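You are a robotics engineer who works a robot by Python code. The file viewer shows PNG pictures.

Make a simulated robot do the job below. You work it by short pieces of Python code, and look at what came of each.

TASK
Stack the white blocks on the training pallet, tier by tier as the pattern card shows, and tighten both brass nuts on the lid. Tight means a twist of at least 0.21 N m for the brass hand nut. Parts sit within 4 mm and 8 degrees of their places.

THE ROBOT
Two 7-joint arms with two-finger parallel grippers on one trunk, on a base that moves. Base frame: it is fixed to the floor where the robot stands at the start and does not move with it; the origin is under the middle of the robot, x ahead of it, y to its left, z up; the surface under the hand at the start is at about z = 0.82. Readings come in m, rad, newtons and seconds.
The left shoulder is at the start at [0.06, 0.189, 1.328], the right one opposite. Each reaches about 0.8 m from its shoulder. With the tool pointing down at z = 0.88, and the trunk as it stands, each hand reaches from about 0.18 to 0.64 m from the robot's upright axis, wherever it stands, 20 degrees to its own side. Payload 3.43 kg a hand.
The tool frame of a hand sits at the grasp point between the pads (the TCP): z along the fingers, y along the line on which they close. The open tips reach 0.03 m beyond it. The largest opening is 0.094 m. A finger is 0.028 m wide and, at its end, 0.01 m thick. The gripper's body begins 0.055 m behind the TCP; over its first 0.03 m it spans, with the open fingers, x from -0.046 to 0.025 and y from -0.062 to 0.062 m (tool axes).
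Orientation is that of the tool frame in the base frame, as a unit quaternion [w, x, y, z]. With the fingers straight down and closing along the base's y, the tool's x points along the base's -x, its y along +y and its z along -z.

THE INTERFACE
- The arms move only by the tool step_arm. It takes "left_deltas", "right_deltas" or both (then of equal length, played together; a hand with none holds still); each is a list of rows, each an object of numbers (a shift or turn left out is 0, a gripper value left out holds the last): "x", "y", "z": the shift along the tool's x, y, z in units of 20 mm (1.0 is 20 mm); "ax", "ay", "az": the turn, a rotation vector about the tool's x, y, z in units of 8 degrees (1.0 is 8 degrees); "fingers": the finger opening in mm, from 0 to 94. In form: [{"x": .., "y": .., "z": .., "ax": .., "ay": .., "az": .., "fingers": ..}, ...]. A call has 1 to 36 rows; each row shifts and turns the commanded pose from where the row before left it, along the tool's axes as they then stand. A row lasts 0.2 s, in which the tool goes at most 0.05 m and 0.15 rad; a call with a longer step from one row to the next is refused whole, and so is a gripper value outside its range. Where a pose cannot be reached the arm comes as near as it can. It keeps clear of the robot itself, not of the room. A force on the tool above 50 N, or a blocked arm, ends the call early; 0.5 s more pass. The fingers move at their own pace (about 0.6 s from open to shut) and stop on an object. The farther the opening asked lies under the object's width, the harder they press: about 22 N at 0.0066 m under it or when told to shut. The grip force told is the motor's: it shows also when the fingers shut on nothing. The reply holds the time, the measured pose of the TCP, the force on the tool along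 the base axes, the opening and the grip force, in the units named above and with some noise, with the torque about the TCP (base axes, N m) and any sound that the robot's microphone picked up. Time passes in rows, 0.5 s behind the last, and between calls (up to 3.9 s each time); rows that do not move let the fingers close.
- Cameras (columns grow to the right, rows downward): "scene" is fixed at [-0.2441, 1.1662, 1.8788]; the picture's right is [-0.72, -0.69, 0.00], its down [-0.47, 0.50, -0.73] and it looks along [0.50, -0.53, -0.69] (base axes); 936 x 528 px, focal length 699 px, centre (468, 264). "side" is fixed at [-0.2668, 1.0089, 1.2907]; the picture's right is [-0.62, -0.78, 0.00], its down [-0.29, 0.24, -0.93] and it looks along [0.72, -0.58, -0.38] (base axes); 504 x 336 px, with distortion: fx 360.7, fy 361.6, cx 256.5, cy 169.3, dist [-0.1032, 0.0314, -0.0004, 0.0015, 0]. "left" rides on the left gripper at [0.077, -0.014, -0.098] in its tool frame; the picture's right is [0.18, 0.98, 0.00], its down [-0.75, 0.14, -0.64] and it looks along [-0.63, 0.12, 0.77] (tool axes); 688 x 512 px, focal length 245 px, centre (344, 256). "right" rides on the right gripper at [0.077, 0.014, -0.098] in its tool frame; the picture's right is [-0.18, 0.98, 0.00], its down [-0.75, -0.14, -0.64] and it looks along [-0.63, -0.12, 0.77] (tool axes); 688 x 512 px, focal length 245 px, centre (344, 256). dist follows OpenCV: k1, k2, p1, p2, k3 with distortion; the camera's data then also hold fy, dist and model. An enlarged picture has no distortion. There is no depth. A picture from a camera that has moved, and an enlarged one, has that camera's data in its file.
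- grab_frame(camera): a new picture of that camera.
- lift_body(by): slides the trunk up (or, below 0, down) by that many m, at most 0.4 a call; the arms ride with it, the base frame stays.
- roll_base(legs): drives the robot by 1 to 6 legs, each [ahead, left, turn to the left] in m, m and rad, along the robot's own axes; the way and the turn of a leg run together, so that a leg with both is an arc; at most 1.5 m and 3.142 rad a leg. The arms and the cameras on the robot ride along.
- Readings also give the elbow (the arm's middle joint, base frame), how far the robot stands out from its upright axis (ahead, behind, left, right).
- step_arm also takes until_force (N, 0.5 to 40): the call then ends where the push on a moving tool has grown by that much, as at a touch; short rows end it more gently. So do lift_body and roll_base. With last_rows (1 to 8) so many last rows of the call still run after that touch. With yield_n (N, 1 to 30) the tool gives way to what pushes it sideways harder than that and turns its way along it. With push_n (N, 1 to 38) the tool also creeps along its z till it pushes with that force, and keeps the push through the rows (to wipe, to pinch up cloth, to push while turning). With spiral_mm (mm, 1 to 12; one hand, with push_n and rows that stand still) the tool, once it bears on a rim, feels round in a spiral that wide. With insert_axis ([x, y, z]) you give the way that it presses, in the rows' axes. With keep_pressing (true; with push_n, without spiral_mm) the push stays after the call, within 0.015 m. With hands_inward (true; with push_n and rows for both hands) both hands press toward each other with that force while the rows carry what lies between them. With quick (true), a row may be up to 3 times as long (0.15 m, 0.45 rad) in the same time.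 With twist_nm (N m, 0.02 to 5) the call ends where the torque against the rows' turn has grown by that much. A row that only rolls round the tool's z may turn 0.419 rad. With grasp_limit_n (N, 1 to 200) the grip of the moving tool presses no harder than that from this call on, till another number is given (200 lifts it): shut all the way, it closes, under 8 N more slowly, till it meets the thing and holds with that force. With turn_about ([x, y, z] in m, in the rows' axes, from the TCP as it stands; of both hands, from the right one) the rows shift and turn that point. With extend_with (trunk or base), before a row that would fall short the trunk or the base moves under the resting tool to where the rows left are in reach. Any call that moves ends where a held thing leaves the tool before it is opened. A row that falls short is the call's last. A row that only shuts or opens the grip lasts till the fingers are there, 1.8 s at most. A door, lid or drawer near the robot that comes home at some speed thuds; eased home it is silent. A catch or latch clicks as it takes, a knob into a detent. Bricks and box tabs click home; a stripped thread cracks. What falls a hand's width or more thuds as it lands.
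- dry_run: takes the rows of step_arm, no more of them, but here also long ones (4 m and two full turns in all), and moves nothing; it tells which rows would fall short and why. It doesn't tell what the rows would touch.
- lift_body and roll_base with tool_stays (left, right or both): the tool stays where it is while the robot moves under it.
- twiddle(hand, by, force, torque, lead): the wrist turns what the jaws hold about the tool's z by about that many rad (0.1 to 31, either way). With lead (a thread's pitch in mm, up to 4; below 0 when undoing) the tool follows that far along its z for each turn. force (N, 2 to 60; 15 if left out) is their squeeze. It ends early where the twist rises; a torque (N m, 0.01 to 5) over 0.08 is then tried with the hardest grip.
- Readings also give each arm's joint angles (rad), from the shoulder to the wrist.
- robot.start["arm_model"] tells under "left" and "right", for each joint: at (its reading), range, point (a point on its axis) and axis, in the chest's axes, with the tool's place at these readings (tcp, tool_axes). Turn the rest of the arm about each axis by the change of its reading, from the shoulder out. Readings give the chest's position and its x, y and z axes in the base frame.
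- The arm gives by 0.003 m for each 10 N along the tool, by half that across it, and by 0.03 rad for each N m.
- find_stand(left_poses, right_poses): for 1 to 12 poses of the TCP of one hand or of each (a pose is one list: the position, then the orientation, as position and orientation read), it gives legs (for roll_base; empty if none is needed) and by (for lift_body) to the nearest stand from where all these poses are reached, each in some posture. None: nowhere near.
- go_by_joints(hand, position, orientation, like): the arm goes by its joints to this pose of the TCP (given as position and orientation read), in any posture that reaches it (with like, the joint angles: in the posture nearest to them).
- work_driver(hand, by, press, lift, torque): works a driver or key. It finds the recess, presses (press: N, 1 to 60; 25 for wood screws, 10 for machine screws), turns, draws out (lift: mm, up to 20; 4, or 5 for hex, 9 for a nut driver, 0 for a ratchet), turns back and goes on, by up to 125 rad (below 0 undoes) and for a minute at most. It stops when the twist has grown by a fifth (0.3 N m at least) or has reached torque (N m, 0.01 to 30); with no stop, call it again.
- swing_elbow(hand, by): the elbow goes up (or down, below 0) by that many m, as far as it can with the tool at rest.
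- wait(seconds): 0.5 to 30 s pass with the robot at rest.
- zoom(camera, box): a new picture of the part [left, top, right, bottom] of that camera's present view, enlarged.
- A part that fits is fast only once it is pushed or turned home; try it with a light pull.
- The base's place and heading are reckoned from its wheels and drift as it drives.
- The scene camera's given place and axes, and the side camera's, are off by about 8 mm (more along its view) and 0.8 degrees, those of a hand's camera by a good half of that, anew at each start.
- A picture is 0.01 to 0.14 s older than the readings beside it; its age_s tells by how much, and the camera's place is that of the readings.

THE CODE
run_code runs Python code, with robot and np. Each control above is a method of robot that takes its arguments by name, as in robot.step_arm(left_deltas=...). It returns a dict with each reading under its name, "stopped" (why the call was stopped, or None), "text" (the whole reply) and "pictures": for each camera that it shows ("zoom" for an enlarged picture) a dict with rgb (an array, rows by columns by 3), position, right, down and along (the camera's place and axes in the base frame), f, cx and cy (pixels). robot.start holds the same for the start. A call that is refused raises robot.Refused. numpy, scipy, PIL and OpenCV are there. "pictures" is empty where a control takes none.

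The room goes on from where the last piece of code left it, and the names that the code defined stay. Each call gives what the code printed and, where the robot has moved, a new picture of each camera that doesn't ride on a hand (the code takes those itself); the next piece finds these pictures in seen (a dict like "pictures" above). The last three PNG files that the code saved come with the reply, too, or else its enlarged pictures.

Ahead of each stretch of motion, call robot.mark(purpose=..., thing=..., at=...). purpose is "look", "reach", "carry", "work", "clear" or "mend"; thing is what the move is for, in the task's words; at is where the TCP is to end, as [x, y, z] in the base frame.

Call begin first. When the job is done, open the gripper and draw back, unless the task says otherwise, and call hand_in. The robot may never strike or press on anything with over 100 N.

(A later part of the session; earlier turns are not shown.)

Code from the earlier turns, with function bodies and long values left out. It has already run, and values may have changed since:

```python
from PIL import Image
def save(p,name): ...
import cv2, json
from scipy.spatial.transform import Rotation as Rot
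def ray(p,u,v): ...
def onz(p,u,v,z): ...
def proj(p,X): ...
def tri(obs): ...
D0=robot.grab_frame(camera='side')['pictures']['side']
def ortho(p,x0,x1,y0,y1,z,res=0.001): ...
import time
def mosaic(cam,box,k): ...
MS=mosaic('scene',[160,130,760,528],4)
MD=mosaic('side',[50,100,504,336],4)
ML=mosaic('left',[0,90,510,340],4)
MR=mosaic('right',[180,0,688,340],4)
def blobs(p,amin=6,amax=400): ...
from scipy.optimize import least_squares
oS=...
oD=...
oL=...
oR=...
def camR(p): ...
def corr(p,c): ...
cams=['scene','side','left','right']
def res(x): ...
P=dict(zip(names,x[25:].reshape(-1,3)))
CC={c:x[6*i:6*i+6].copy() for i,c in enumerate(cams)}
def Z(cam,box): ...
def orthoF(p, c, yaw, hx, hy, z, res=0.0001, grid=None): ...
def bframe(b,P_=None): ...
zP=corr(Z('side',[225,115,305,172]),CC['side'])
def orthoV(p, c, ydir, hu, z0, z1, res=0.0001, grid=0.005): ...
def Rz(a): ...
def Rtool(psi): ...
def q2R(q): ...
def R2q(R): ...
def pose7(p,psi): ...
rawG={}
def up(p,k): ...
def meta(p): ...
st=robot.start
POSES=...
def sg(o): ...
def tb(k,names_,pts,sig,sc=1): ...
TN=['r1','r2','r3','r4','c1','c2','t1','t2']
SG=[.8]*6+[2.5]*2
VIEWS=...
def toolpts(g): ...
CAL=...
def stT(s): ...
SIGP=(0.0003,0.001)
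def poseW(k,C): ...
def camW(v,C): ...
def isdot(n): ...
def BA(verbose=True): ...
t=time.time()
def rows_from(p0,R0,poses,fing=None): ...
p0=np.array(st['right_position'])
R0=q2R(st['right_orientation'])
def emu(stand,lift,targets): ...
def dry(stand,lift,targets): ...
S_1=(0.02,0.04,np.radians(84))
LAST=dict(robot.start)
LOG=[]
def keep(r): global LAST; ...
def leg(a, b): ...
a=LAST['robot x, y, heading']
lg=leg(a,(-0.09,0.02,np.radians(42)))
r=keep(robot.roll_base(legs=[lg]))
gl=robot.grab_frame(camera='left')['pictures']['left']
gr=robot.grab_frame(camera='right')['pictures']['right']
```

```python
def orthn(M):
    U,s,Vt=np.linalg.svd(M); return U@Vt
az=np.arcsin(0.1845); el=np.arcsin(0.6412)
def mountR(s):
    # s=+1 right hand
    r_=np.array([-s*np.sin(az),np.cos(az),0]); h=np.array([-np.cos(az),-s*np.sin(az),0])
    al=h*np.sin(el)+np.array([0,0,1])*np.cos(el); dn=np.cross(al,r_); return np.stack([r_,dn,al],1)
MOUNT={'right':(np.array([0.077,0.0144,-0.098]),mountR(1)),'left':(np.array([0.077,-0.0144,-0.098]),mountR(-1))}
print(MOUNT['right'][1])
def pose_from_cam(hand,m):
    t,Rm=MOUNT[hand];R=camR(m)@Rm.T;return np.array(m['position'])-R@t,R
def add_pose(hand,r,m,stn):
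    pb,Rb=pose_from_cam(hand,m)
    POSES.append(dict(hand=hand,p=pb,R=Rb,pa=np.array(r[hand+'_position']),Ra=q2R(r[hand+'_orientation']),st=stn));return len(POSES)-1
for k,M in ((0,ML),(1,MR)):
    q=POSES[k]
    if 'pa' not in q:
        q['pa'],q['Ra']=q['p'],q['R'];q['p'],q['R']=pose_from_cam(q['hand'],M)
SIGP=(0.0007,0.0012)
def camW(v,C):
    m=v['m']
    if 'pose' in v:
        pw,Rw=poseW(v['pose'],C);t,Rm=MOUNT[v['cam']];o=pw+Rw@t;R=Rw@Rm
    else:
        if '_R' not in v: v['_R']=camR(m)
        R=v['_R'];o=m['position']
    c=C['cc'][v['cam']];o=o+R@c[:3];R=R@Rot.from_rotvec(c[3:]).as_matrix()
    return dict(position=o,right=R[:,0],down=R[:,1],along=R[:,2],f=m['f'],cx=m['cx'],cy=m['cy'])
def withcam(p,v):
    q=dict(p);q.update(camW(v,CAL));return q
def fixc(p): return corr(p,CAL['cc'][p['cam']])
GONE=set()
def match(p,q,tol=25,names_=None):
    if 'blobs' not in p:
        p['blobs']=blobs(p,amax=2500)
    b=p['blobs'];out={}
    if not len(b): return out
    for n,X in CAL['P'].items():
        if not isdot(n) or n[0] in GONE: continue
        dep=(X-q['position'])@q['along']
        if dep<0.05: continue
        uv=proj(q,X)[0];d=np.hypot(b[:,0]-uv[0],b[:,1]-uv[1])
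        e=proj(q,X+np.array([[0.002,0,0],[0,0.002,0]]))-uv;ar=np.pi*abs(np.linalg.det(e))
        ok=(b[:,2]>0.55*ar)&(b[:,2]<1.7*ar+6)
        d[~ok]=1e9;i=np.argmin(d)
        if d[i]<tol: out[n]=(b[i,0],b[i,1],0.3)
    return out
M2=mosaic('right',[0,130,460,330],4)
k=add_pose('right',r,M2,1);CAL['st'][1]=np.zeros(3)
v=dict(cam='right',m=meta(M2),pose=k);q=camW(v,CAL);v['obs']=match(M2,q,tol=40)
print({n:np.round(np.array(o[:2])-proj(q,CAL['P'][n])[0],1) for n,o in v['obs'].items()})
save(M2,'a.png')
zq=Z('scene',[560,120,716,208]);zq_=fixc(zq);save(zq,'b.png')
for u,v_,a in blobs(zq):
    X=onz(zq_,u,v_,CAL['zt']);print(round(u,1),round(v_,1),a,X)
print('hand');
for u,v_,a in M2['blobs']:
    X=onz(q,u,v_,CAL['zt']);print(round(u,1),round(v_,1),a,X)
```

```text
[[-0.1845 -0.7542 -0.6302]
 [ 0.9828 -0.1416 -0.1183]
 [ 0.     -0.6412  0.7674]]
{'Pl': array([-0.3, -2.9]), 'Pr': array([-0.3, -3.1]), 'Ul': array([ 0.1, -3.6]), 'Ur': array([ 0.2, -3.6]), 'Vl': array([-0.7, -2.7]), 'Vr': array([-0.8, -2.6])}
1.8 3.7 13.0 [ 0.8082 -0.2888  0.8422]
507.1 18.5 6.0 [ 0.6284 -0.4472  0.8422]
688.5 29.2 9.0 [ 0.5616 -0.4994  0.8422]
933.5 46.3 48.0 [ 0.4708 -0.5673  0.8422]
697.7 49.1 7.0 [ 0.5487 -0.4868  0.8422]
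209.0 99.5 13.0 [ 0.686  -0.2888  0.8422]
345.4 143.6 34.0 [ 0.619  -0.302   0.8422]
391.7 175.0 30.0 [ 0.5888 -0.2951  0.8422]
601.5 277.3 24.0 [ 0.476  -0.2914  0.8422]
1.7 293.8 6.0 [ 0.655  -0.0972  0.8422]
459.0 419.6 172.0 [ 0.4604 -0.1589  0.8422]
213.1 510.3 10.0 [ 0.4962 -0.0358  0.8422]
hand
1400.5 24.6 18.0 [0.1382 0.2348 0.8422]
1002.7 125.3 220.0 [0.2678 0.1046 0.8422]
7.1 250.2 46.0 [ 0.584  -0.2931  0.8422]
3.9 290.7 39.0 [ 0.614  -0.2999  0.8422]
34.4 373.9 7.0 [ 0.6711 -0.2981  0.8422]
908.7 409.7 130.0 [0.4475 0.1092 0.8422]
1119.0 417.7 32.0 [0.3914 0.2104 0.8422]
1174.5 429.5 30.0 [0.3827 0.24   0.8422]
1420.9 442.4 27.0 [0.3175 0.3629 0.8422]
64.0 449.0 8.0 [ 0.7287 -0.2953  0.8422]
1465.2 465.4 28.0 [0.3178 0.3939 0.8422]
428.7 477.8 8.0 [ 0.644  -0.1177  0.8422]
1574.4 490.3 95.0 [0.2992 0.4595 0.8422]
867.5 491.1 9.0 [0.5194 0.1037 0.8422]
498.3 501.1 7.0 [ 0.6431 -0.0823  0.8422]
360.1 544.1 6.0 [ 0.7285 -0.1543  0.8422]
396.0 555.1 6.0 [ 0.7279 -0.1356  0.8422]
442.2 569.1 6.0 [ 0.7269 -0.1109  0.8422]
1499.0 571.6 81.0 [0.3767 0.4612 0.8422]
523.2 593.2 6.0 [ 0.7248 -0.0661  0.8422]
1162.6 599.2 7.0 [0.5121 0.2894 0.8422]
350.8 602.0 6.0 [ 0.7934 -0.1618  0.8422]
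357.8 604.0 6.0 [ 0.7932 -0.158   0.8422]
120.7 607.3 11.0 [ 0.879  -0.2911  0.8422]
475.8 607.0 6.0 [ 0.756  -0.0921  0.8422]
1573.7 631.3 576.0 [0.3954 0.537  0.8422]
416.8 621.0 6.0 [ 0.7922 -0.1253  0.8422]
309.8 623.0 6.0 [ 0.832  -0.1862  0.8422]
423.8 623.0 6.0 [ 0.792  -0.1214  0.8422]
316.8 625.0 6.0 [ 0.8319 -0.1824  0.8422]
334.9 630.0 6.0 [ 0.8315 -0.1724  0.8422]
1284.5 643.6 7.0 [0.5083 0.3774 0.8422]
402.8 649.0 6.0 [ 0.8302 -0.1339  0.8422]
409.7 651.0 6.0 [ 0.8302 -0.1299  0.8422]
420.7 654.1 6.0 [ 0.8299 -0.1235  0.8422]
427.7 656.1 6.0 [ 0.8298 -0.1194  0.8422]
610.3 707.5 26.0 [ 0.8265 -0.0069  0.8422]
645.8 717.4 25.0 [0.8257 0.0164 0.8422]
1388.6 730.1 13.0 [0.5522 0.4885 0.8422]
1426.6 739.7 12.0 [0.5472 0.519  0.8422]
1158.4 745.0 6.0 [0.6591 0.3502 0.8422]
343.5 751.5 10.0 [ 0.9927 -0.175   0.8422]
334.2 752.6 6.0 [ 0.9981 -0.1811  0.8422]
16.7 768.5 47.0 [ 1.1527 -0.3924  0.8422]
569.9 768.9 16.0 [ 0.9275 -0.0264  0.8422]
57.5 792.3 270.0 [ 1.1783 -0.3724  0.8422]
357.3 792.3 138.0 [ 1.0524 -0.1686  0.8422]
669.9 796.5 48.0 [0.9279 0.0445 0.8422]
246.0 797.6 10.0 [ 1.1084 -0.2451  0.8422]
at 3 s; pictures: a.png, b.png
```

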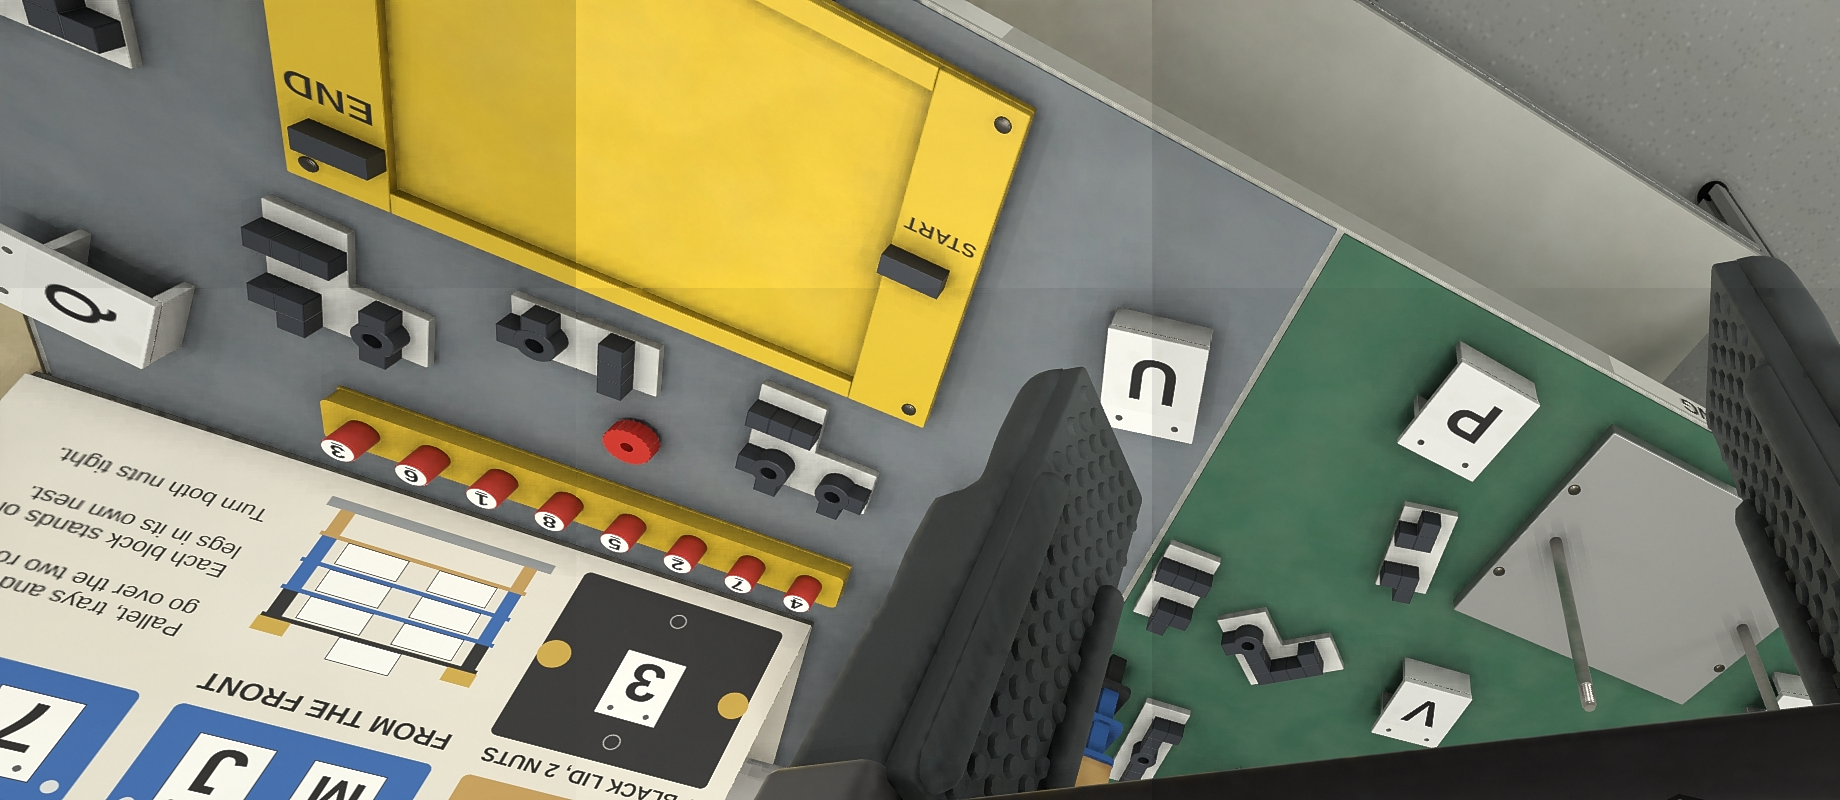

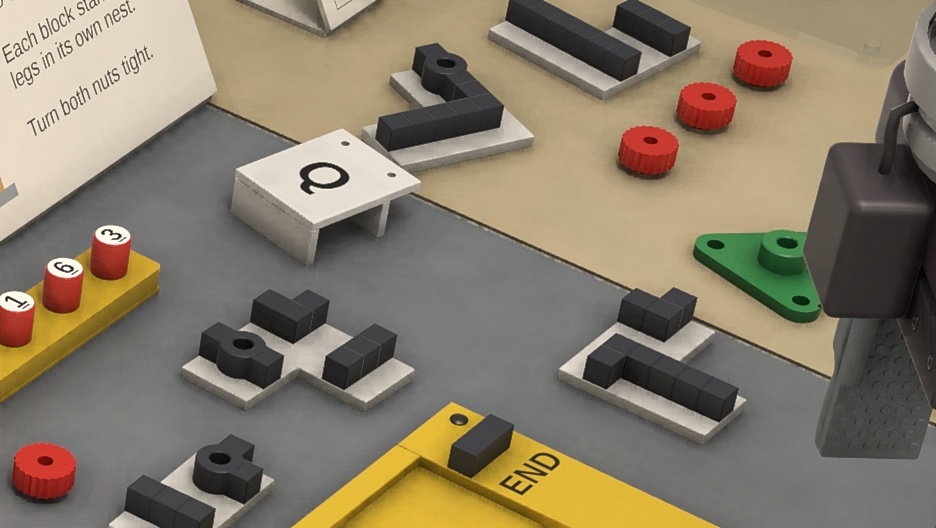

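```python
CAL['P']['Ql']=np.array([0.619,-0.302,CAL['zt']]);CAL['P']['Qr']=np.array([0.5888,-0.2951,CAL['zt']])
v['obs'].update(Qr=(7.1,250.2,0.6),y1=(1002.7,125.3,1),y4=(908.7,409.7,1),s2=(1574.4,490.3,1),s1=(1499.0,571.6,1))
VIEWS.append(v); VIEWS.append(dict(cam='scene',m=meta(zq),obs=dict(Ql=(345.4,143.6,0.3),Qr=(391.7,175.0,0.3))))
BA()
a=LAST['robot x, y, heading']; lg=leg(a,(0.016,0.04,np.radians(84))); print(lg)
robot.mark(purpose='reach',thing='wooden pallet',at=[0.043,0.325,1.19])
r=keep(robot.roll_base(legs=[lg])); print(r['text'])
M3=mosaic('right',[0,0,460,400],3);save(M3,'a.png')
```

```text
cost 19.2 369
scene [-3.22 -6.77 13.13] [ 1.265 -0.479 -0.723] sd [1.35 0.88 2.34] [0.032 0.056 0.048]
side [0.54 1.04 6.32] [-0.06  -0.253  0.194] sd [1.18 0.84 1.71] [0.031 0.066 0.03 ]
left [0.35 1.24 1.04] [ 0.053  0.134 -0.064] sd [0.12 0.27 0.39] [0.071 0.075 0.054]
right [-4.56 -4.94 -7.09] [-0.284  0.263 -0.282] sd [0.12 0.27 0.4 ] [0.058 0.07  0.06 ]
g [ 24.171   39.3486  21.6041 -63.9813   7.5094  63.2267 -48.4642  13.4527] zt 0.8427 0.0009 st {1: array([ 1.2, -0.9,  2.1])}
dp 0 [-0.25  0.08 -0.02 -0.2   0.6   0.02]
dp 1 [ 0.14 -0.   -0.71  0.98 -0.04 -0.26]
dp 2 [ 0.   -0.    0.79 -0.62 -0.72  0.  ]
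rms [0.2, 0.2, 0.2, 0.1, 0.5, 0.5, 0.5, 0.4, 0.2, 0.3, 0.1, 0.1]
[0.06695723133873155, -0.08858243261157821, 0.7350765716752369]
time_s: 5.0
left_position: [-0.489, 0.2691, 1.2211]
left_orientation: [0.001, -0.669, 0.743, 0.0]
left_wrist_force: [0.5, -0.2, -1.1]
left_ft_torque: [0.0, 0.05, -0.02]
left_gripper_width: 0.094
left_gripper_force: 0.1
left_joint angles: [1.25, 0.361, 0.061, 1.997, 0.002, 0.724, -1.251]
left_elbow: [-0.3022, 0.1833, 1.6034]
right_position: [0.0474, 0.3265, 1.19]
right_orientation: [0.0, -0.669, 0.743, -0.001]
right_wrist_force: [0.9, -0.6, 1.0]
right_ft_torque: [0.01, -0.03, -0.01]
right_gripper_width: 0.0941
right_gripper_force: 0.1
right_joint angles: [-0.7, 0.204, 0.227, 2.187, -0.002, 0.527, 0.702]
right_elbow: [0.1396, 0.189, 1.613]
trunk travel left (down, up): [-0.9, 0.09]
robot x, y, heading: [0.0189, 0.0431, 1.464]
stands out: [0.342, 0.251, 0.591, 0.281]
chest position: [0.0173, 0.0421, 1.3273]
chest axes: [[0.1039, 0.9946, -0.001], [-0.9946, 0.1039, -0.0004], [-0.0003, 0.001, 1.0]]
at 5 s; pictures: scene, side, a.png
```

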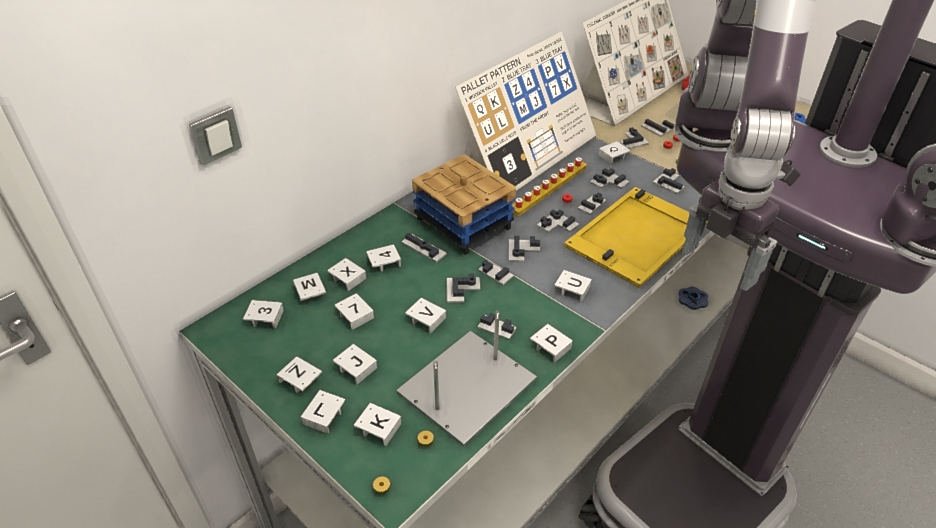

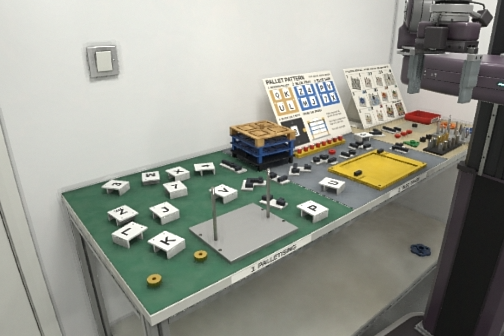

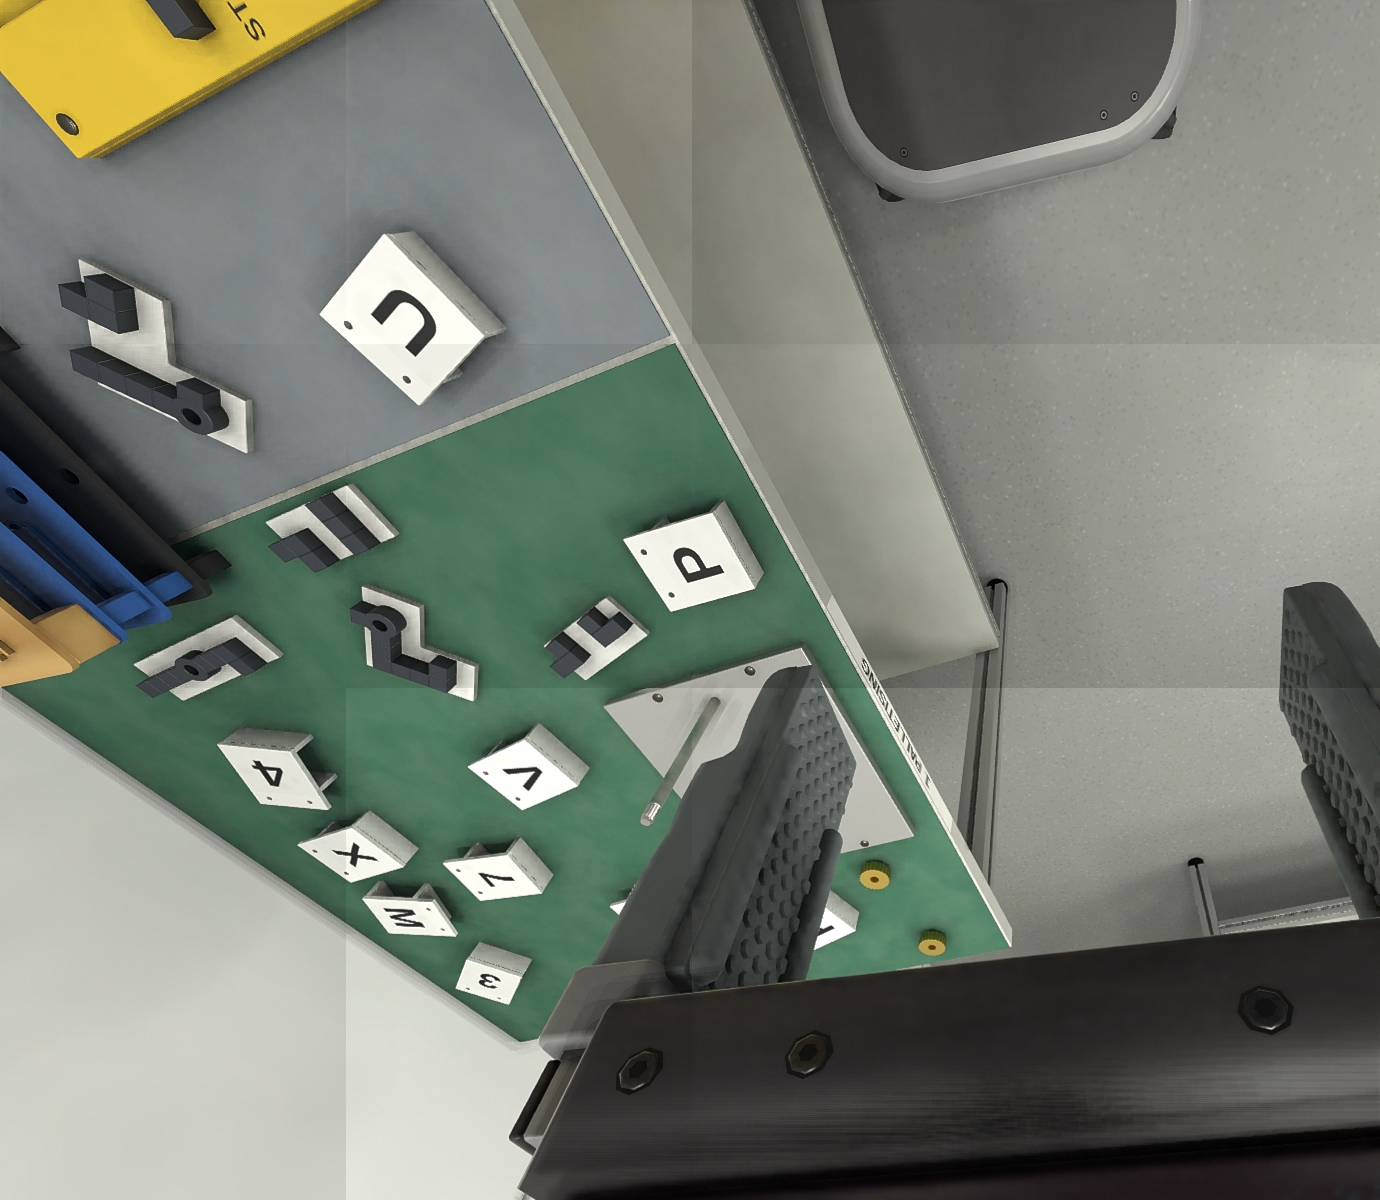

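```python
STN=2;CAL['st'][2]=CAL['st'][1].copy()
k=add_pose('right',r,M3,2)
v=dict(cam='right',m=meta(M3),pose=k);q=camW(v,CAL);v['obs']=match(M3,q,tol=20)
print({n:np.round(np.array(o[:2])-proj(q,CAL['P'][n])[0],1) for n,o in v['obs'].items()})
VIEWS.append(v)
import inspect
def BA(verbose=True):
    C=CAL; nm=sorted({k for v in VIEWS for k in v.get('obs',{})}); sts=[s for s in sorted(C['st']) if s]; npz=len(POSES)
    x0=np.concatenate([np.concatenate([C['cc'][c] for c in cams]),C['g'],[C['zt']]]+[C['P'][n] for n in nm]+[C['st'][s] for s in sts]+[C['dp'].get(k,np.zeros(6)) for k in range(npz)])
    dA=[np.concatenate([q['pa']-q['p'],Rot.from_matrix(q['Ra']@q['R'].T).as_rotvec()]) for q in POSES]
    def unp(x):
        D=dict(cc={c:x[6*i:6*i+6] for i,c in enumerate(cams)},g=x[24:32],zt=x[32]);i=33
        D['P']=dict(C['P']);D['P'].update(zip(nm,x[i:i+3*len(nm)].reshape(-1,3)));i+=3*len(nm)
        D['st']={0:np.zeros(3)};D['st'].update(zip(sts,x[i:i+3*len(sts)].reshape(-1,3)));i+=3*len(sts)
        D['dp']=dict(enumerate(x[i:].reshape(-1,6)));return D
    def vres(v,D):
        q=camW(v,D);X=[];U=[]
        for k,o in v.get('obs',{}).items(): X.append(D['P'][k]);U.append(o)
        if 'tobs' in v:
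            T=toolpts(D['g'])
            for (pk,k),o in v['tobs'].items():
                pw,Rw=poseW(pk,D);X.append(pw+Rw@np.array(T[k]));U.append(o)
        if not X: return np.zeros((0,2))
        U=np.array(U);return (proj(q,np.array(X))-U[:,:2])/U[:,2:]
    def res(x):
        D=unp(x);r=[vres(v,D).ravel() for v in VIEWS]
        for c,s in zip(cams,[1,1,.55,.55]): r+=[D['cc'][c][:3]/(0.008*s),D['cc'][c][3:]/np.radians(0.8*s)]
        r.append(np.array([(D['P'][n][2]-D['zt'])/0.0001 for n in nm if isdot(n)]))
        for k in range(npz):
            d=D['dp'][k];e=d-dA[k];r+=[d[:3]/SIGP[0],d[3:]/SIGP[1],e[:3]/SIGA[0],e[3:]/SIGA[1]]
        for s in sts: r.append(D['st'][s]/0.1)
        return np.concatenate(r)
    sol=least_squares(res,x0,x_scale=0.001,loss='soft_l1',f_scale=2.5,max_nfev=25)
    D=unp(sol.x.copy());CAL.update(D)
    if verbose:
        try: sd=np.sqrt(np.diag(np.linalg.inv(sol.jac.T@sol.jac)))
        except Exception: sd=np.zeros(len(x0))
        print('cost',round(sol.cost,1),len(sol.fun))
        for i,c in enumerate(cams):
            if c!='left': print(c,(D['cc'][c][:3]*1000).round(2),np.degrees(D['cc'][c][3:]).round(3),'sd',(sd[6*i:6*i+3]*1000).round(2),np.degrees(sd[6*i+3:6*i+6]).round(3))
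        print('g',(D['g']*1000).round(2),'zt',round(D['zt'],4),round(sd[32],4),'st',{s:(D['st'][s]*1000).round(1) for s in sts[-2:]})
        for k in range(max(0,npz-6),npz): print('dp',k,(D['dp'][k]*1000).round(2),'vs reading',((D['dp'][k]-dA[k])*1000).round(2))
        print('rms',[round(float(np.sqrt((vres(v,D)**2).mean())),1) for v in VIEWS if len(vres(v,D))][-14:])
    return D
SIGA=(0.0007,0.0015)
BA()
from scipy.ndimage import map_coordinates, gaussian_filter1d
def fimg(p):
    if 'fl' not in p: p['fl']=cv2.GaussianBlur(np.sqrt(np.asarray(p['rgb'],np.float32)/255+0.003),(0,0),0.8)
    return p['fl']
def find_edges(p,X,T,N,rng,pol=None,thr=0.008):
    # X points, T tangents (3D); N 3D direction of the search; rng in m. returns uv, unit normal, weight
    uv=proj(p,X);t=proj(p,X+1e-4*T)-uv;t/=np.linalg.norm(t,axis=1,keepdims=True)
    n=np.stack([-t[:,1],t[:,0]],1);s=((proj(p,X+1e-4*N)-uv)*n).sum(1)/1e-4
    n*=np.sign(s)[:,None];sc=np.abs(s);R_=np.clip(sc*rng,2.5,80)
    m=int(np.ceil(R_.max()))+2;ks=np.arange(-m,m+0.01,0.5);im=fimg(p);prof=0
    for o in (-1.5,0,1.5):
        xy=(uv+o*t)[:,None,:]+ks[None,:,None]*n[:,None,:]-0.5
        prof=prof+cv2.remap(im,xy[...,0].astype(np.float32),xy[...,1].astype(np.float32),cv2.INTER_LINEAR,borderMode=cv2.BORDER_REPLICATE)/3
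    g=np.gradient(prof,0.5,axis=1);G=np.linalg.norm(g,axis=2)/1.732
    if pol is not None:
        pl=np.broadcast_to(pol,(len(X),))[:,None];G=np.where((g.sum(2)*pl>0)|(pl==0),G,0)
    Gm=np.where(np.abs(ks)[None]<=R_[:,None],G*(1-0.3*(ks[None]/R_[:,None])**2),0);i=np.clip(Gm.argmax(1),1,len(ks)-2);a=np.arange(len(X))
    y0,y1,y2=G[a,i-1],G[a,i],G[a,i+1];den=y0-2*y1+y2;off=np.where(den<-1e-9,0.5*(y0-y2)/np.minimum(den,-1e-9),0).clip(-1,1)
    d=ks[i]+0.5*off;H,W=im.shape[:2]
    ok=(y1>thr)&(y1>=y0)&(y1>=y2)&(uv[:,0]>3)&(uv[:,1]>3)&(uv[:,0]<W-3)&(uv[:,1]<H-3)&((X-p['position'])@p['along']>0.02)
    return uv+d[:,None]*n,n,ok,sc
def edgefit(model,x0,ps,rngs=(0.003,0.0015,0.0008,0.0005),prior=None,thr=0.008):
    x=np.array(x0,float);x00=x.copy()
    for rng in rngs:
        E=[]
        for p in ps:
            X,T,N,pol=model(x,p);E.append(find_edges(p,X,T,N,rng,pol,thr))
        def res(y):
            r=[(((proj(p,model(y,p)[0])-e[0])*e[1]).sum(1))[e[2]] for p,e in zip(ps,E)]
            if prior is not None: r.append((y-x00)/np.array(prior))
            return np.concatenate(r)
        sc=np.median(np.concatenate([e[3] for e in E]))
        sol=least_squares(res,x,x_scale=0.001,loss='cauchy',f_scale=max(0.5,0.2*rng*sc));x=sol.x
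    info=[]
    for p,e in zip(ps,E):
        rr=(((proj(p,model(x,p)[0])-e[0])*e[1]).sum(1));good=e[2]&(np.abs(rr)<1.5)
        info.append((int(good.sum()),len(rr),round(float(np.sqrt(np.mean(rr[good]**2))),2) if good.any() else None))
    return x,info
def circ(c,r,n=40,a0=0,a1=2*np.pi):
    a=np.linspace(a0,a1,n,endpoint=False);N=np.stack([np.cos(a),np.sin(a),0*a],1);return np.array(c)+r*N,np.stack([-N[:,1],N[:,0],0*a],1),N
def cat(L): return tuple(np.concatenate([l[i] for l in L]) for i in range(3))
def m_holes(x,p):
    # cx,cy,z,yaw(hole line),half spacing,radius
    u=np.array([np.cos(x[3]),np.sin(x[3]),0]);c=np.array(x[:3])
    return cat([circ(c+s*x[4]*u,x[5]) for s in (1,-1)])+(None,)
def draw(p,X,name=None,col=(255,0,0),im=None):
    im=np.ascontiguousarray(p['rgb']).astype(np.uint8).copy() if im is None else im
    for u,v_ in proj(p,X):
        if abs(u)<1e4 and abs(v_)<1e4: cv2.circle(im,(int(round((u-.5)*16)),int(round((v_-.5)*16))),14,col,-1,cv2.LINE_AA,4)
    if name: Image.fromarray(im).save(name)
    return im
zA=fixc(Z('scene',[390,150,546,238]));zB=fixc(Z('side',[222,112,306,168]))
h1=tri([(zA,308,112.5)]+[(fixc(dict(zP,cam='side',**{k_:D0[k_] for k_ in ('position','right','down','along')})),162.5,50.5)])[0]
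print(h1)
xh,info=edgefit(m_holes,[h1[0]-0.0799,h1[1]+0.0056,h1[2],np.radians(-4.3),0.080,0.0047],[zA,zB]);print(xh,np.degrees(xh[3]),info)
draw(zA,m_holes(xh,zA)[0],'a.png')
def m_rod(x,p,z0=0.84,z1=0.94):
    # x,y,radius ; silhouettes
    d=np.array([x[0],x[1],0])-p['position']*[1,1,0];L=np.linalg.norm(d);d/=L;n=np.array([-d[1],d[0],0]);zs=np.linspace(z0,z1,30);out=[]
    for s in (1,-1):
        o=s*n*np.sqrt(1-(x[2]/L)**2)-d*x[2]/L
        out.append((np.array([x[0],x[1],0])+x[2]*o+zs[:,None]*[0,0,1],np.tile([0,0,1.],(30,1)),np.tile(s*n,(30,1))))
    return cat(out)+(None,)
zA2=fixc(Z('scene',[385,300,580,420]));zB2=fixc(Z('side',[185,160,305,250]))
hv=[withcam(ML,VIEWS[2]),withcam(M2,VIEWS[10]),withcam(M3,VIEWS[12])]
sh=(CAL['P']['s1']+CAL['P']['s3']-P['s1']-P['s3'])/2
RODS=[]
for g in ([0.3453,0.6498],[0.3507,0.4886]):
    xr,info=edgefit(m_rod,[g[0]+sh[0],g[1]+sh[1],0.004],[zA2,zB2,hv[0]],rngs=(0.0015,0.001,0.0006));print(xr,info);RODS.append(xr)
print(np.linalg.norm(RODS[0][:2]-RODS[1][:2]))
im=draw(zB2,np.vstack([m_rod(x_,zB2)[0] for x_ in RODS]));Image.fromarray(cv2.resize(im,None,fx=2,fy=2)).save('b.png')
```

```text
{'3r': array([-1.1,  0.4]), '4l': array([-1.1, -0.2]), '4r': array([-1.1, -0.4]), '7l': array([-1.,  0.]), '7r': array([-1.2, -0.2]), 'Ml': array([-1.1, -0.1]), 'Pl': array([-1.5, -0.2]), 'Pr': array([-1.5, -0.3]), 'Ul': array([-1.5, -0.5]), 'Ur': array([-1.7, -0.6]), 'Vl': array([-1.2,  0. ]), 'Vr': array([-1.2, -0.1]), 'Xl': array([-0.9, -0.1]), 'Xr': array([-1.1, -0.2])}
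cost 29.3 430
scene [-4.65 -6.78 11.61] [ 1.258 -0.438 -0.694] sd [1.13 0.77 1.94] [0.03  0.048 0.04 ]
side [-0.72  1.14  5.26] [-0.064 -0.206  0.209] sd [0.99 0.71 1.41] [0.03  0.056 0.026]
right [-4.5  -4.92 -7.29] [-0.249  0.224 -0.261] sd [0.11 0.25 0.37] [0.041 0.057 0.053]
g [ 24.2   39.42  21.64 -64.05   7.52  63.32 -48.5   13.46] zt 0.8424 0.0007 st {1: array([0.5, 0.2, 2.1]), 2: array([-0.5,  0.8,  3. ])}
dp 0 [-0.11  0.77  0.16  0.36  0.74 -0.29] vs reading [-0.43 -0.85 -0.19 -1.35 -0.2   0.32]
dp 1 [-0.02 -0.04 -0.54  1.12 -0.62 -0.31] vs reading [ 0.44  0.16 -0.14  1.11 -0.28 -0.39]
dp 2 [ 0.56 -0.78  1.1   0.08 -0.7  -0.09] vs reading [-0.56  0.78 -0.59 -1.85  0.3   0.14]
dp 3 [ 0.8  -0.2  -0.29 -0.78 -0.78 -0.97] vs reading [-0.8   0.2   0.68  0.34  0.35  1.56]
rms [0.2, 0.2, 0.2, 0.1, 0.5, 0.5, 0.5, 0.4, 0.2, 0.2, 0.1, 0.1, 0.2]
[0.7731 0.2169 0.9383]
[ 0.6946  0.2222  0.937  -0.0784  0.08    0.0046] -4.493881911636304 [(74, 80, 0.17), (78, 80, 0.2)]
[0.3427 0.6463 0.0039] [(58, 60, 0.14), (57, 60, 0.47), (56, 60, 0.4)]
[0.3472 0.4862 0.0039] [(56, 60, 0.38), (55, 60, 0.42), (60, 60, 0.09)]
0.1601994545135947
at 5 s; pictures: a.png, b.png
```

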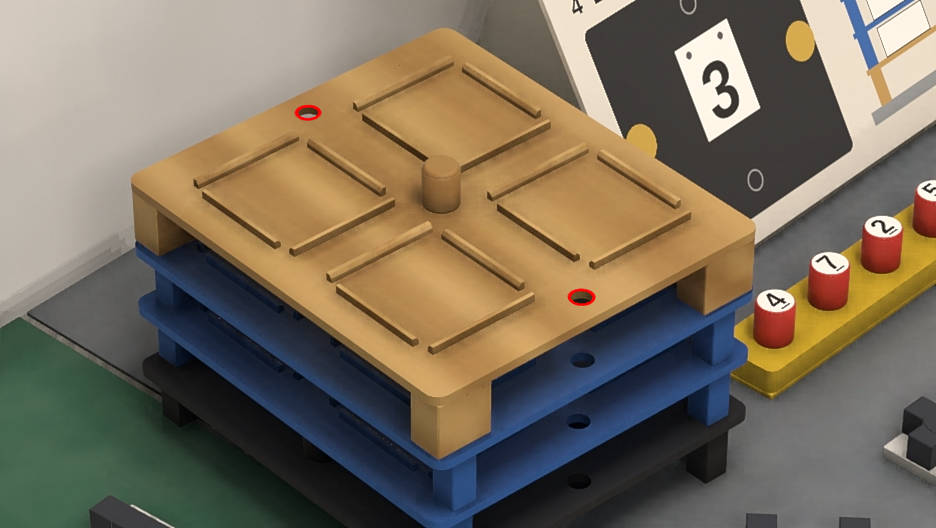

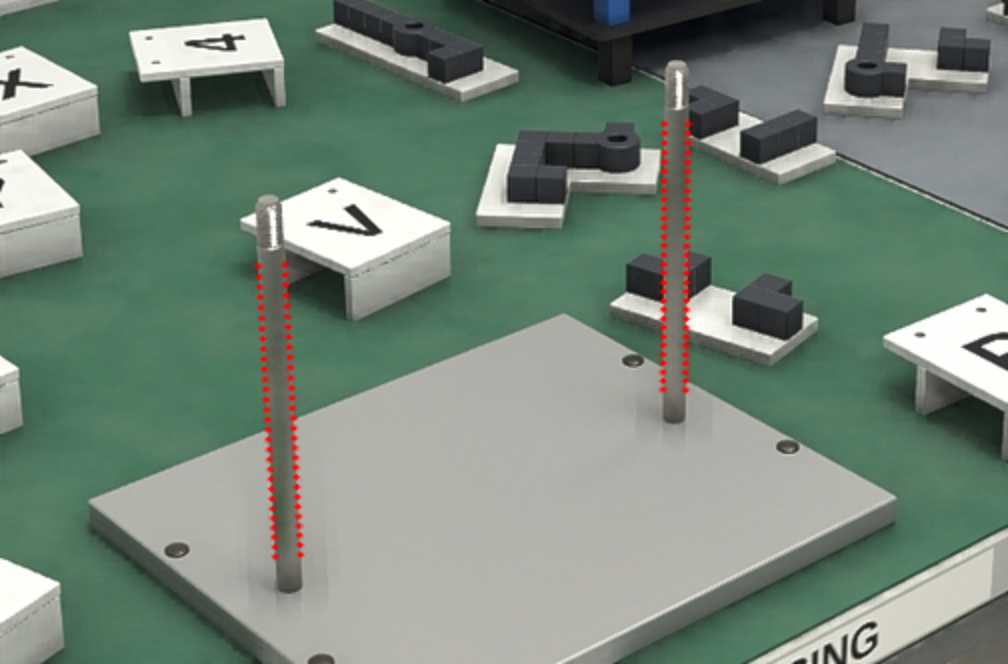

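```python
zt1=fixc(Z('side',[185,175,269,231]))
def vface(p,c,hu,z0,z1,res=0.00005):
    d=np.array(c[:2])-p['position'][:2];return orthoV(p,c,np.arctan2(d[1],d[0])-np.pi/2,hu,z0,z1,res=res)
zt2=fixc(Z('side',[120,240,204,296]))
Image.fromarray(np.hstack([vface(zt1,RODS[0],0.008,0.935,0.967),vface(zA2,RODS[0],0.008,0.935,0.967),vface(zB,[xh[0],xh[1]],0.012,0.93,0.962),vface(zt2,CAL['P']['n1'],0.018,0.81,0.842)])).save('a.png')
def ss(t): t=np.clip(t,0,1);return t*t*(3-2*t)
def Rpt(psi,tilt=0): return Rtool(psi)@Rot.from_euler('y',tilt).as_matrix()
def yawof(R): return np.arctan2(-R[0,1],R[1,1])
def wrap(a): return (a+np.pi)%(2*np.pi)-np.pi
def rounded(pts,rad):
    pts=[np.array(p,float) for p in pts];out=[pts[0]];rad=np.broadcast_to(rad,(max(len(pts)-2,1),))
    def line(a,b):
        n=max(2,int(np.linalg.norm(b-a)/0.0005));return [a+(b-a)*t for t in np.linspace(0,1,n)[1:]]
    for i in range(1,len(pts)-1):
        a,b,c=pts[i-1:i+2];la,lc=np.linalg.norm(b-a),np.linalg.norm(c-b)
        ra=min(rad[i-1],la*(0.95 if i==1 else 0.5));rc=min(rad[i-1]*1.5,lc*(0.95 if i==len(pts)-2 else 0.5)) if i==1 else min(rad[i-1],lc*(0.95 if i==len(pts)-2 else 0.5))
        s,e=b+(a-b)*ra/max(la,1e-9),b+(c-b)*rc/max(lc,1e-9);out+=line(out[-1],s)
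        out+=[(1-t)**2*s+2*t*(1-t)*b+t*t*e for t in np.linspace(0,1,120)[1:]]
    out+=line(out[-1],pts[-1]);out=np.array(out)
    L=np.r_[0,np.cumsum(np.linalg.norm(np.diff(out,axis=0),axis=1))];s=np.linspace(0,1,600)
    return np.stack([np.interp(s*L[-1],L,out[:,i]) for i in range(3)],1),L[-1]
def plan(p0,R0,pts,R1,dpsi=None,turn=(0.,1.),rad=0.05,vmax=0.045,wmax=0.135,ramp=2.5,nmin=2):
    Pp,L=rounded([p0]+list(pts),rad);s=np.linspace(0,1,len(Pp))
    d=wrap(yawof(R1)-yawof(R0))
    if dpsi is not None: d+=2*np.pi*np.round((dpsi-d)/(2*np.pi))
    rem=Rot.from_matrix((Rz(d)@R0).T@R1).as_rotvec()
    t=np.clip((s-turn[0])/(turn[1]-turn[0]),0,1);e=0.2
    u=np.where(t<e,t*t/(2*e*(1-e)),np.where(t>1-e,1-(1-t)**2/(2*e*(1-e)),(t-e/2)/(1-e)))
    ang=np.hypot(d,np.linalg.norm(rem))
    cost=np.maximum(np.linalg.norm(np.diff(Pp,axis=0),axis=1)/vmax,np.diff(u)*ang/wmax)+1e-9;Cc=np.r_[0,np.cumsum(cost)];N0=Cc[-1]
    N=max(nmin,int(np.ceil(N0+ramp if N0>ramp else 2*np.sqrt(N0*ramp))));
    if N>36 and N0<=35: N=36
    ta=min(N/2,max(N-N0,0.5)) ;tt=np.arange(1,N+1,dtype=float);vv=1/(N-ta)
    f=np.where(tt<ta,vv*tt*tt/(2*ta),np.where(tt>N-ta,1-vv*(N-tt)**2/(2*ta),vv*(tt-ta/2)))
    si=np.interp(f*N0,Cc,s);out=[]
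    for x_ in si:
        ui=np.interp(x_,s,u);out.append((np.array([np.interp(x_,s,Pp[:,i]) for i in range(3)]),Rz(d*ui)@R0@Rot.from_rotvec(rem*ui).as_matrix()))
    return out
def toW(p,R):
    Rs,ts=stT(CAL['st'][STN]);return Rs@p+ts,Rs@R
def toB(p):
    Rs,ts=stT(CAL['st'][STN]);return [round(float(x_),4) for x_ in Rs.T@(np.array(p)-ts)]
def meanpose(a,b,w=0.5): return a[0]*(1-w)+b[0]*w,Rot.from_rotvec(w*Rot.from_matrix(b[1]@a[1].T).as_rotvec()).as_matrix()@a[1]
def here():
    global GF
    GF=dict(robot.grab_frame(camera='right')['pictures']['right'],cam='right')
    return toW(*meanpose(pose_from_cam('right',GF),(np.array(LAST['right_position']),q2R(LAST['right_orientation']))))
def show(p,R): return str(np.round(p,4))+' yaw %.2f'%np.degrees(yawof(R))+' zaxis '+str(np.round(R[:2,2]*1000,1))
def brief(r):
    ks=['time_s','stopped','right_position','right_wrist_force','right_ft_torque','right_gripper_width','right_gripper_force','right_joint angles','trunk travel left (down, up)']
    print('; '.join('%s %s'%(k_.replace('right_',''),r.get(k_)) for k_ in ks))
    known=set(robot.start.keys())
    for line in r['text'].split('\n'):
        if line.split(':')[0] not in known: print('  >>',line)
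def dryp(cur,poses):
    r=robot.dry_run(right_deltas=rows_from(*cur,poses));return r['text']
def run(cur,poses,fing=None,check=True,**kw):
    rows=rows_from(*cur,poses,fing)
    if check:
        t=robot.dry_run(right_deltas=rows)['text']
        if 'every row' not in t: raise RuntimeError(t)
    r=keep(robot.step_arm(right_deltas=rows,**kw));brief(r);return r
cur=here();print(show(*cur))
PAL=xh.copy();psi=PAL[3]+np.pi/2
dz=np.array([0,0,0.06])
ps=plan(cur[0],cur[1],[[0.35,0.33,1.13+0.06],[PAL[0],PAL[1],1.06+0.06],[PAL[0],PAL[1],1.008+0.06]],Rtool(psi),rad=0.08)
print(len(ps),dryp(cur,ps))
```

```text
[0.0451 0.3276 1.1905] yaw 84.24 zaxis [ 0.8 -0.9]
19 every row is in reach
at 5 s; pictures: scene, side, a.png
```

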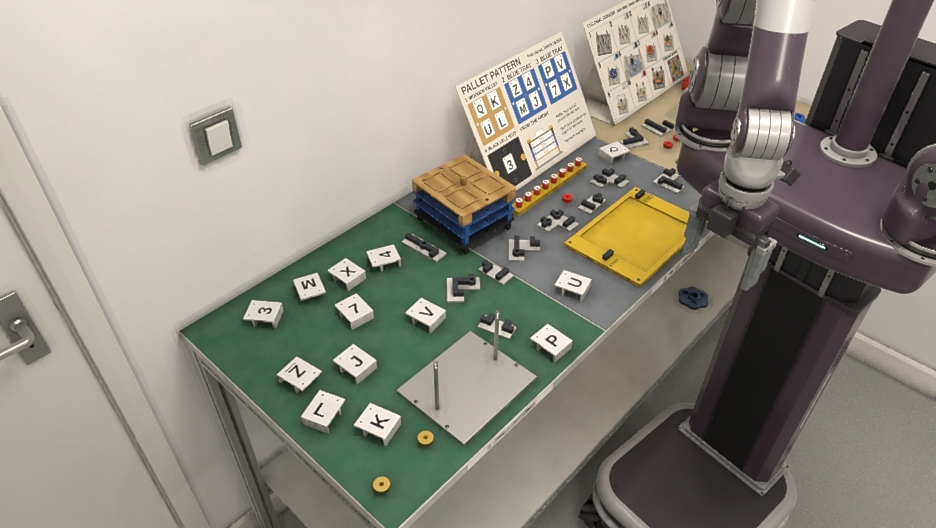

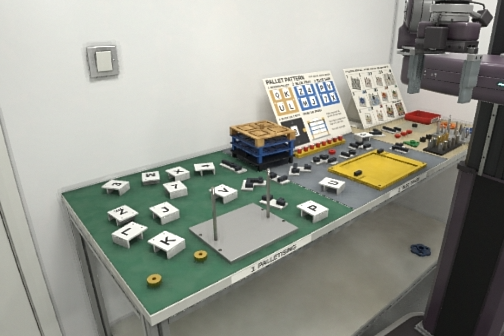

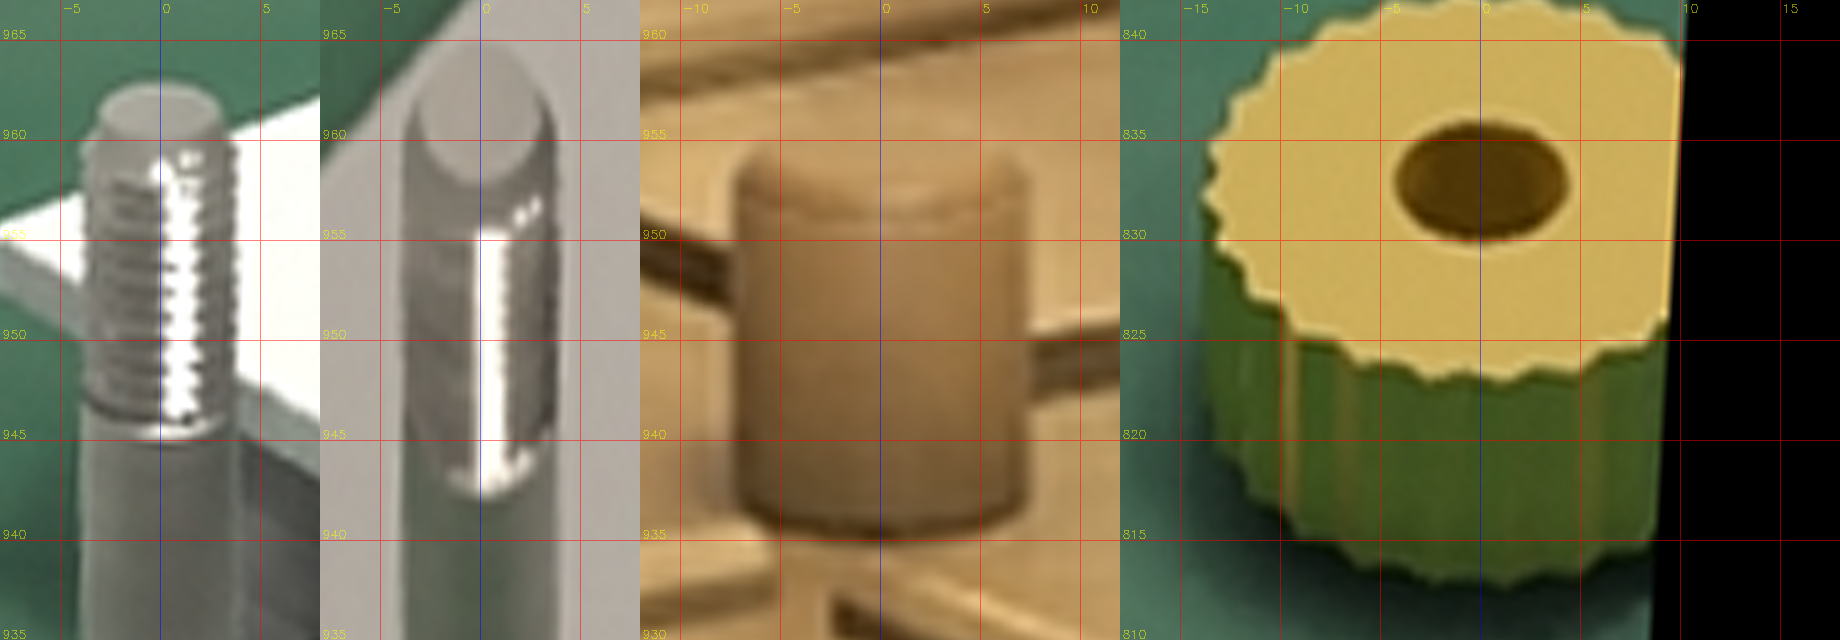

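```python
tgt=np.array([PAL[0],PAL[1],1.005])
robot.mark(purpose='reach',thing='wooden pallet',at=toB(tgt))
r=keep(robot.lift_body(by=-0.06));brief(r)
cur=here();print(show(*cur))
ps=plan(cur[0],cur[1],[[0.35,0.31,1.10],[PAL[0],PAL[1],1.055],tgt],Rtool(psi),rad=0.08)
r=run(cur,ps,fing=[36]*len(ps))
cur=here();print(show(*cur),tgt,np.degrees(psi))
M4=mosaic('right',[60,60,630,340],3);save(M4,'a.png')
```

```text
time_s 6.3; stopped None; position [0.0456, 0.3262, 1.1315]; wrist_force [0.1, 0.4, -0.4]; ft_torque [0.0, -0.02, 0.01]; gripper_width 0.0941; gripper_force 0.1; joint angles [-0.698, 0.199, 0.232, 2.183, 0.0, 0.529, 0.698]; trunk travel left (down, up) [-0.84, 0.15]
[0.0446 0.3282 1.1312] yaw 84.14 zaxis [1.  1.4]
time_s 10.4; stopped None; position [0.6963, 0.2189, 1.0063]; wrist_force [0.0, -0.6, 0.1]; ft_torque [-0.01, -0.02, 0.01]; gripper_width 0.0368; gripper_force 0.0; joint angles [1.19, 1.007, 0.138, 1.248, 0.0, 0.747, -1.218]; trunk travel left (down, up) [-0.84, 0.15]
  >> right joints allow a turn about the tool's z of: [4.189, -1.745]
[0.6955 0.2222 1.0055] yaw 85.72 zaxis [-0.1 -0.1] [0.6946 0.2222 1.005 ] 85.50611808836369
at 10 s; pictures: scene, side, a.png
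```

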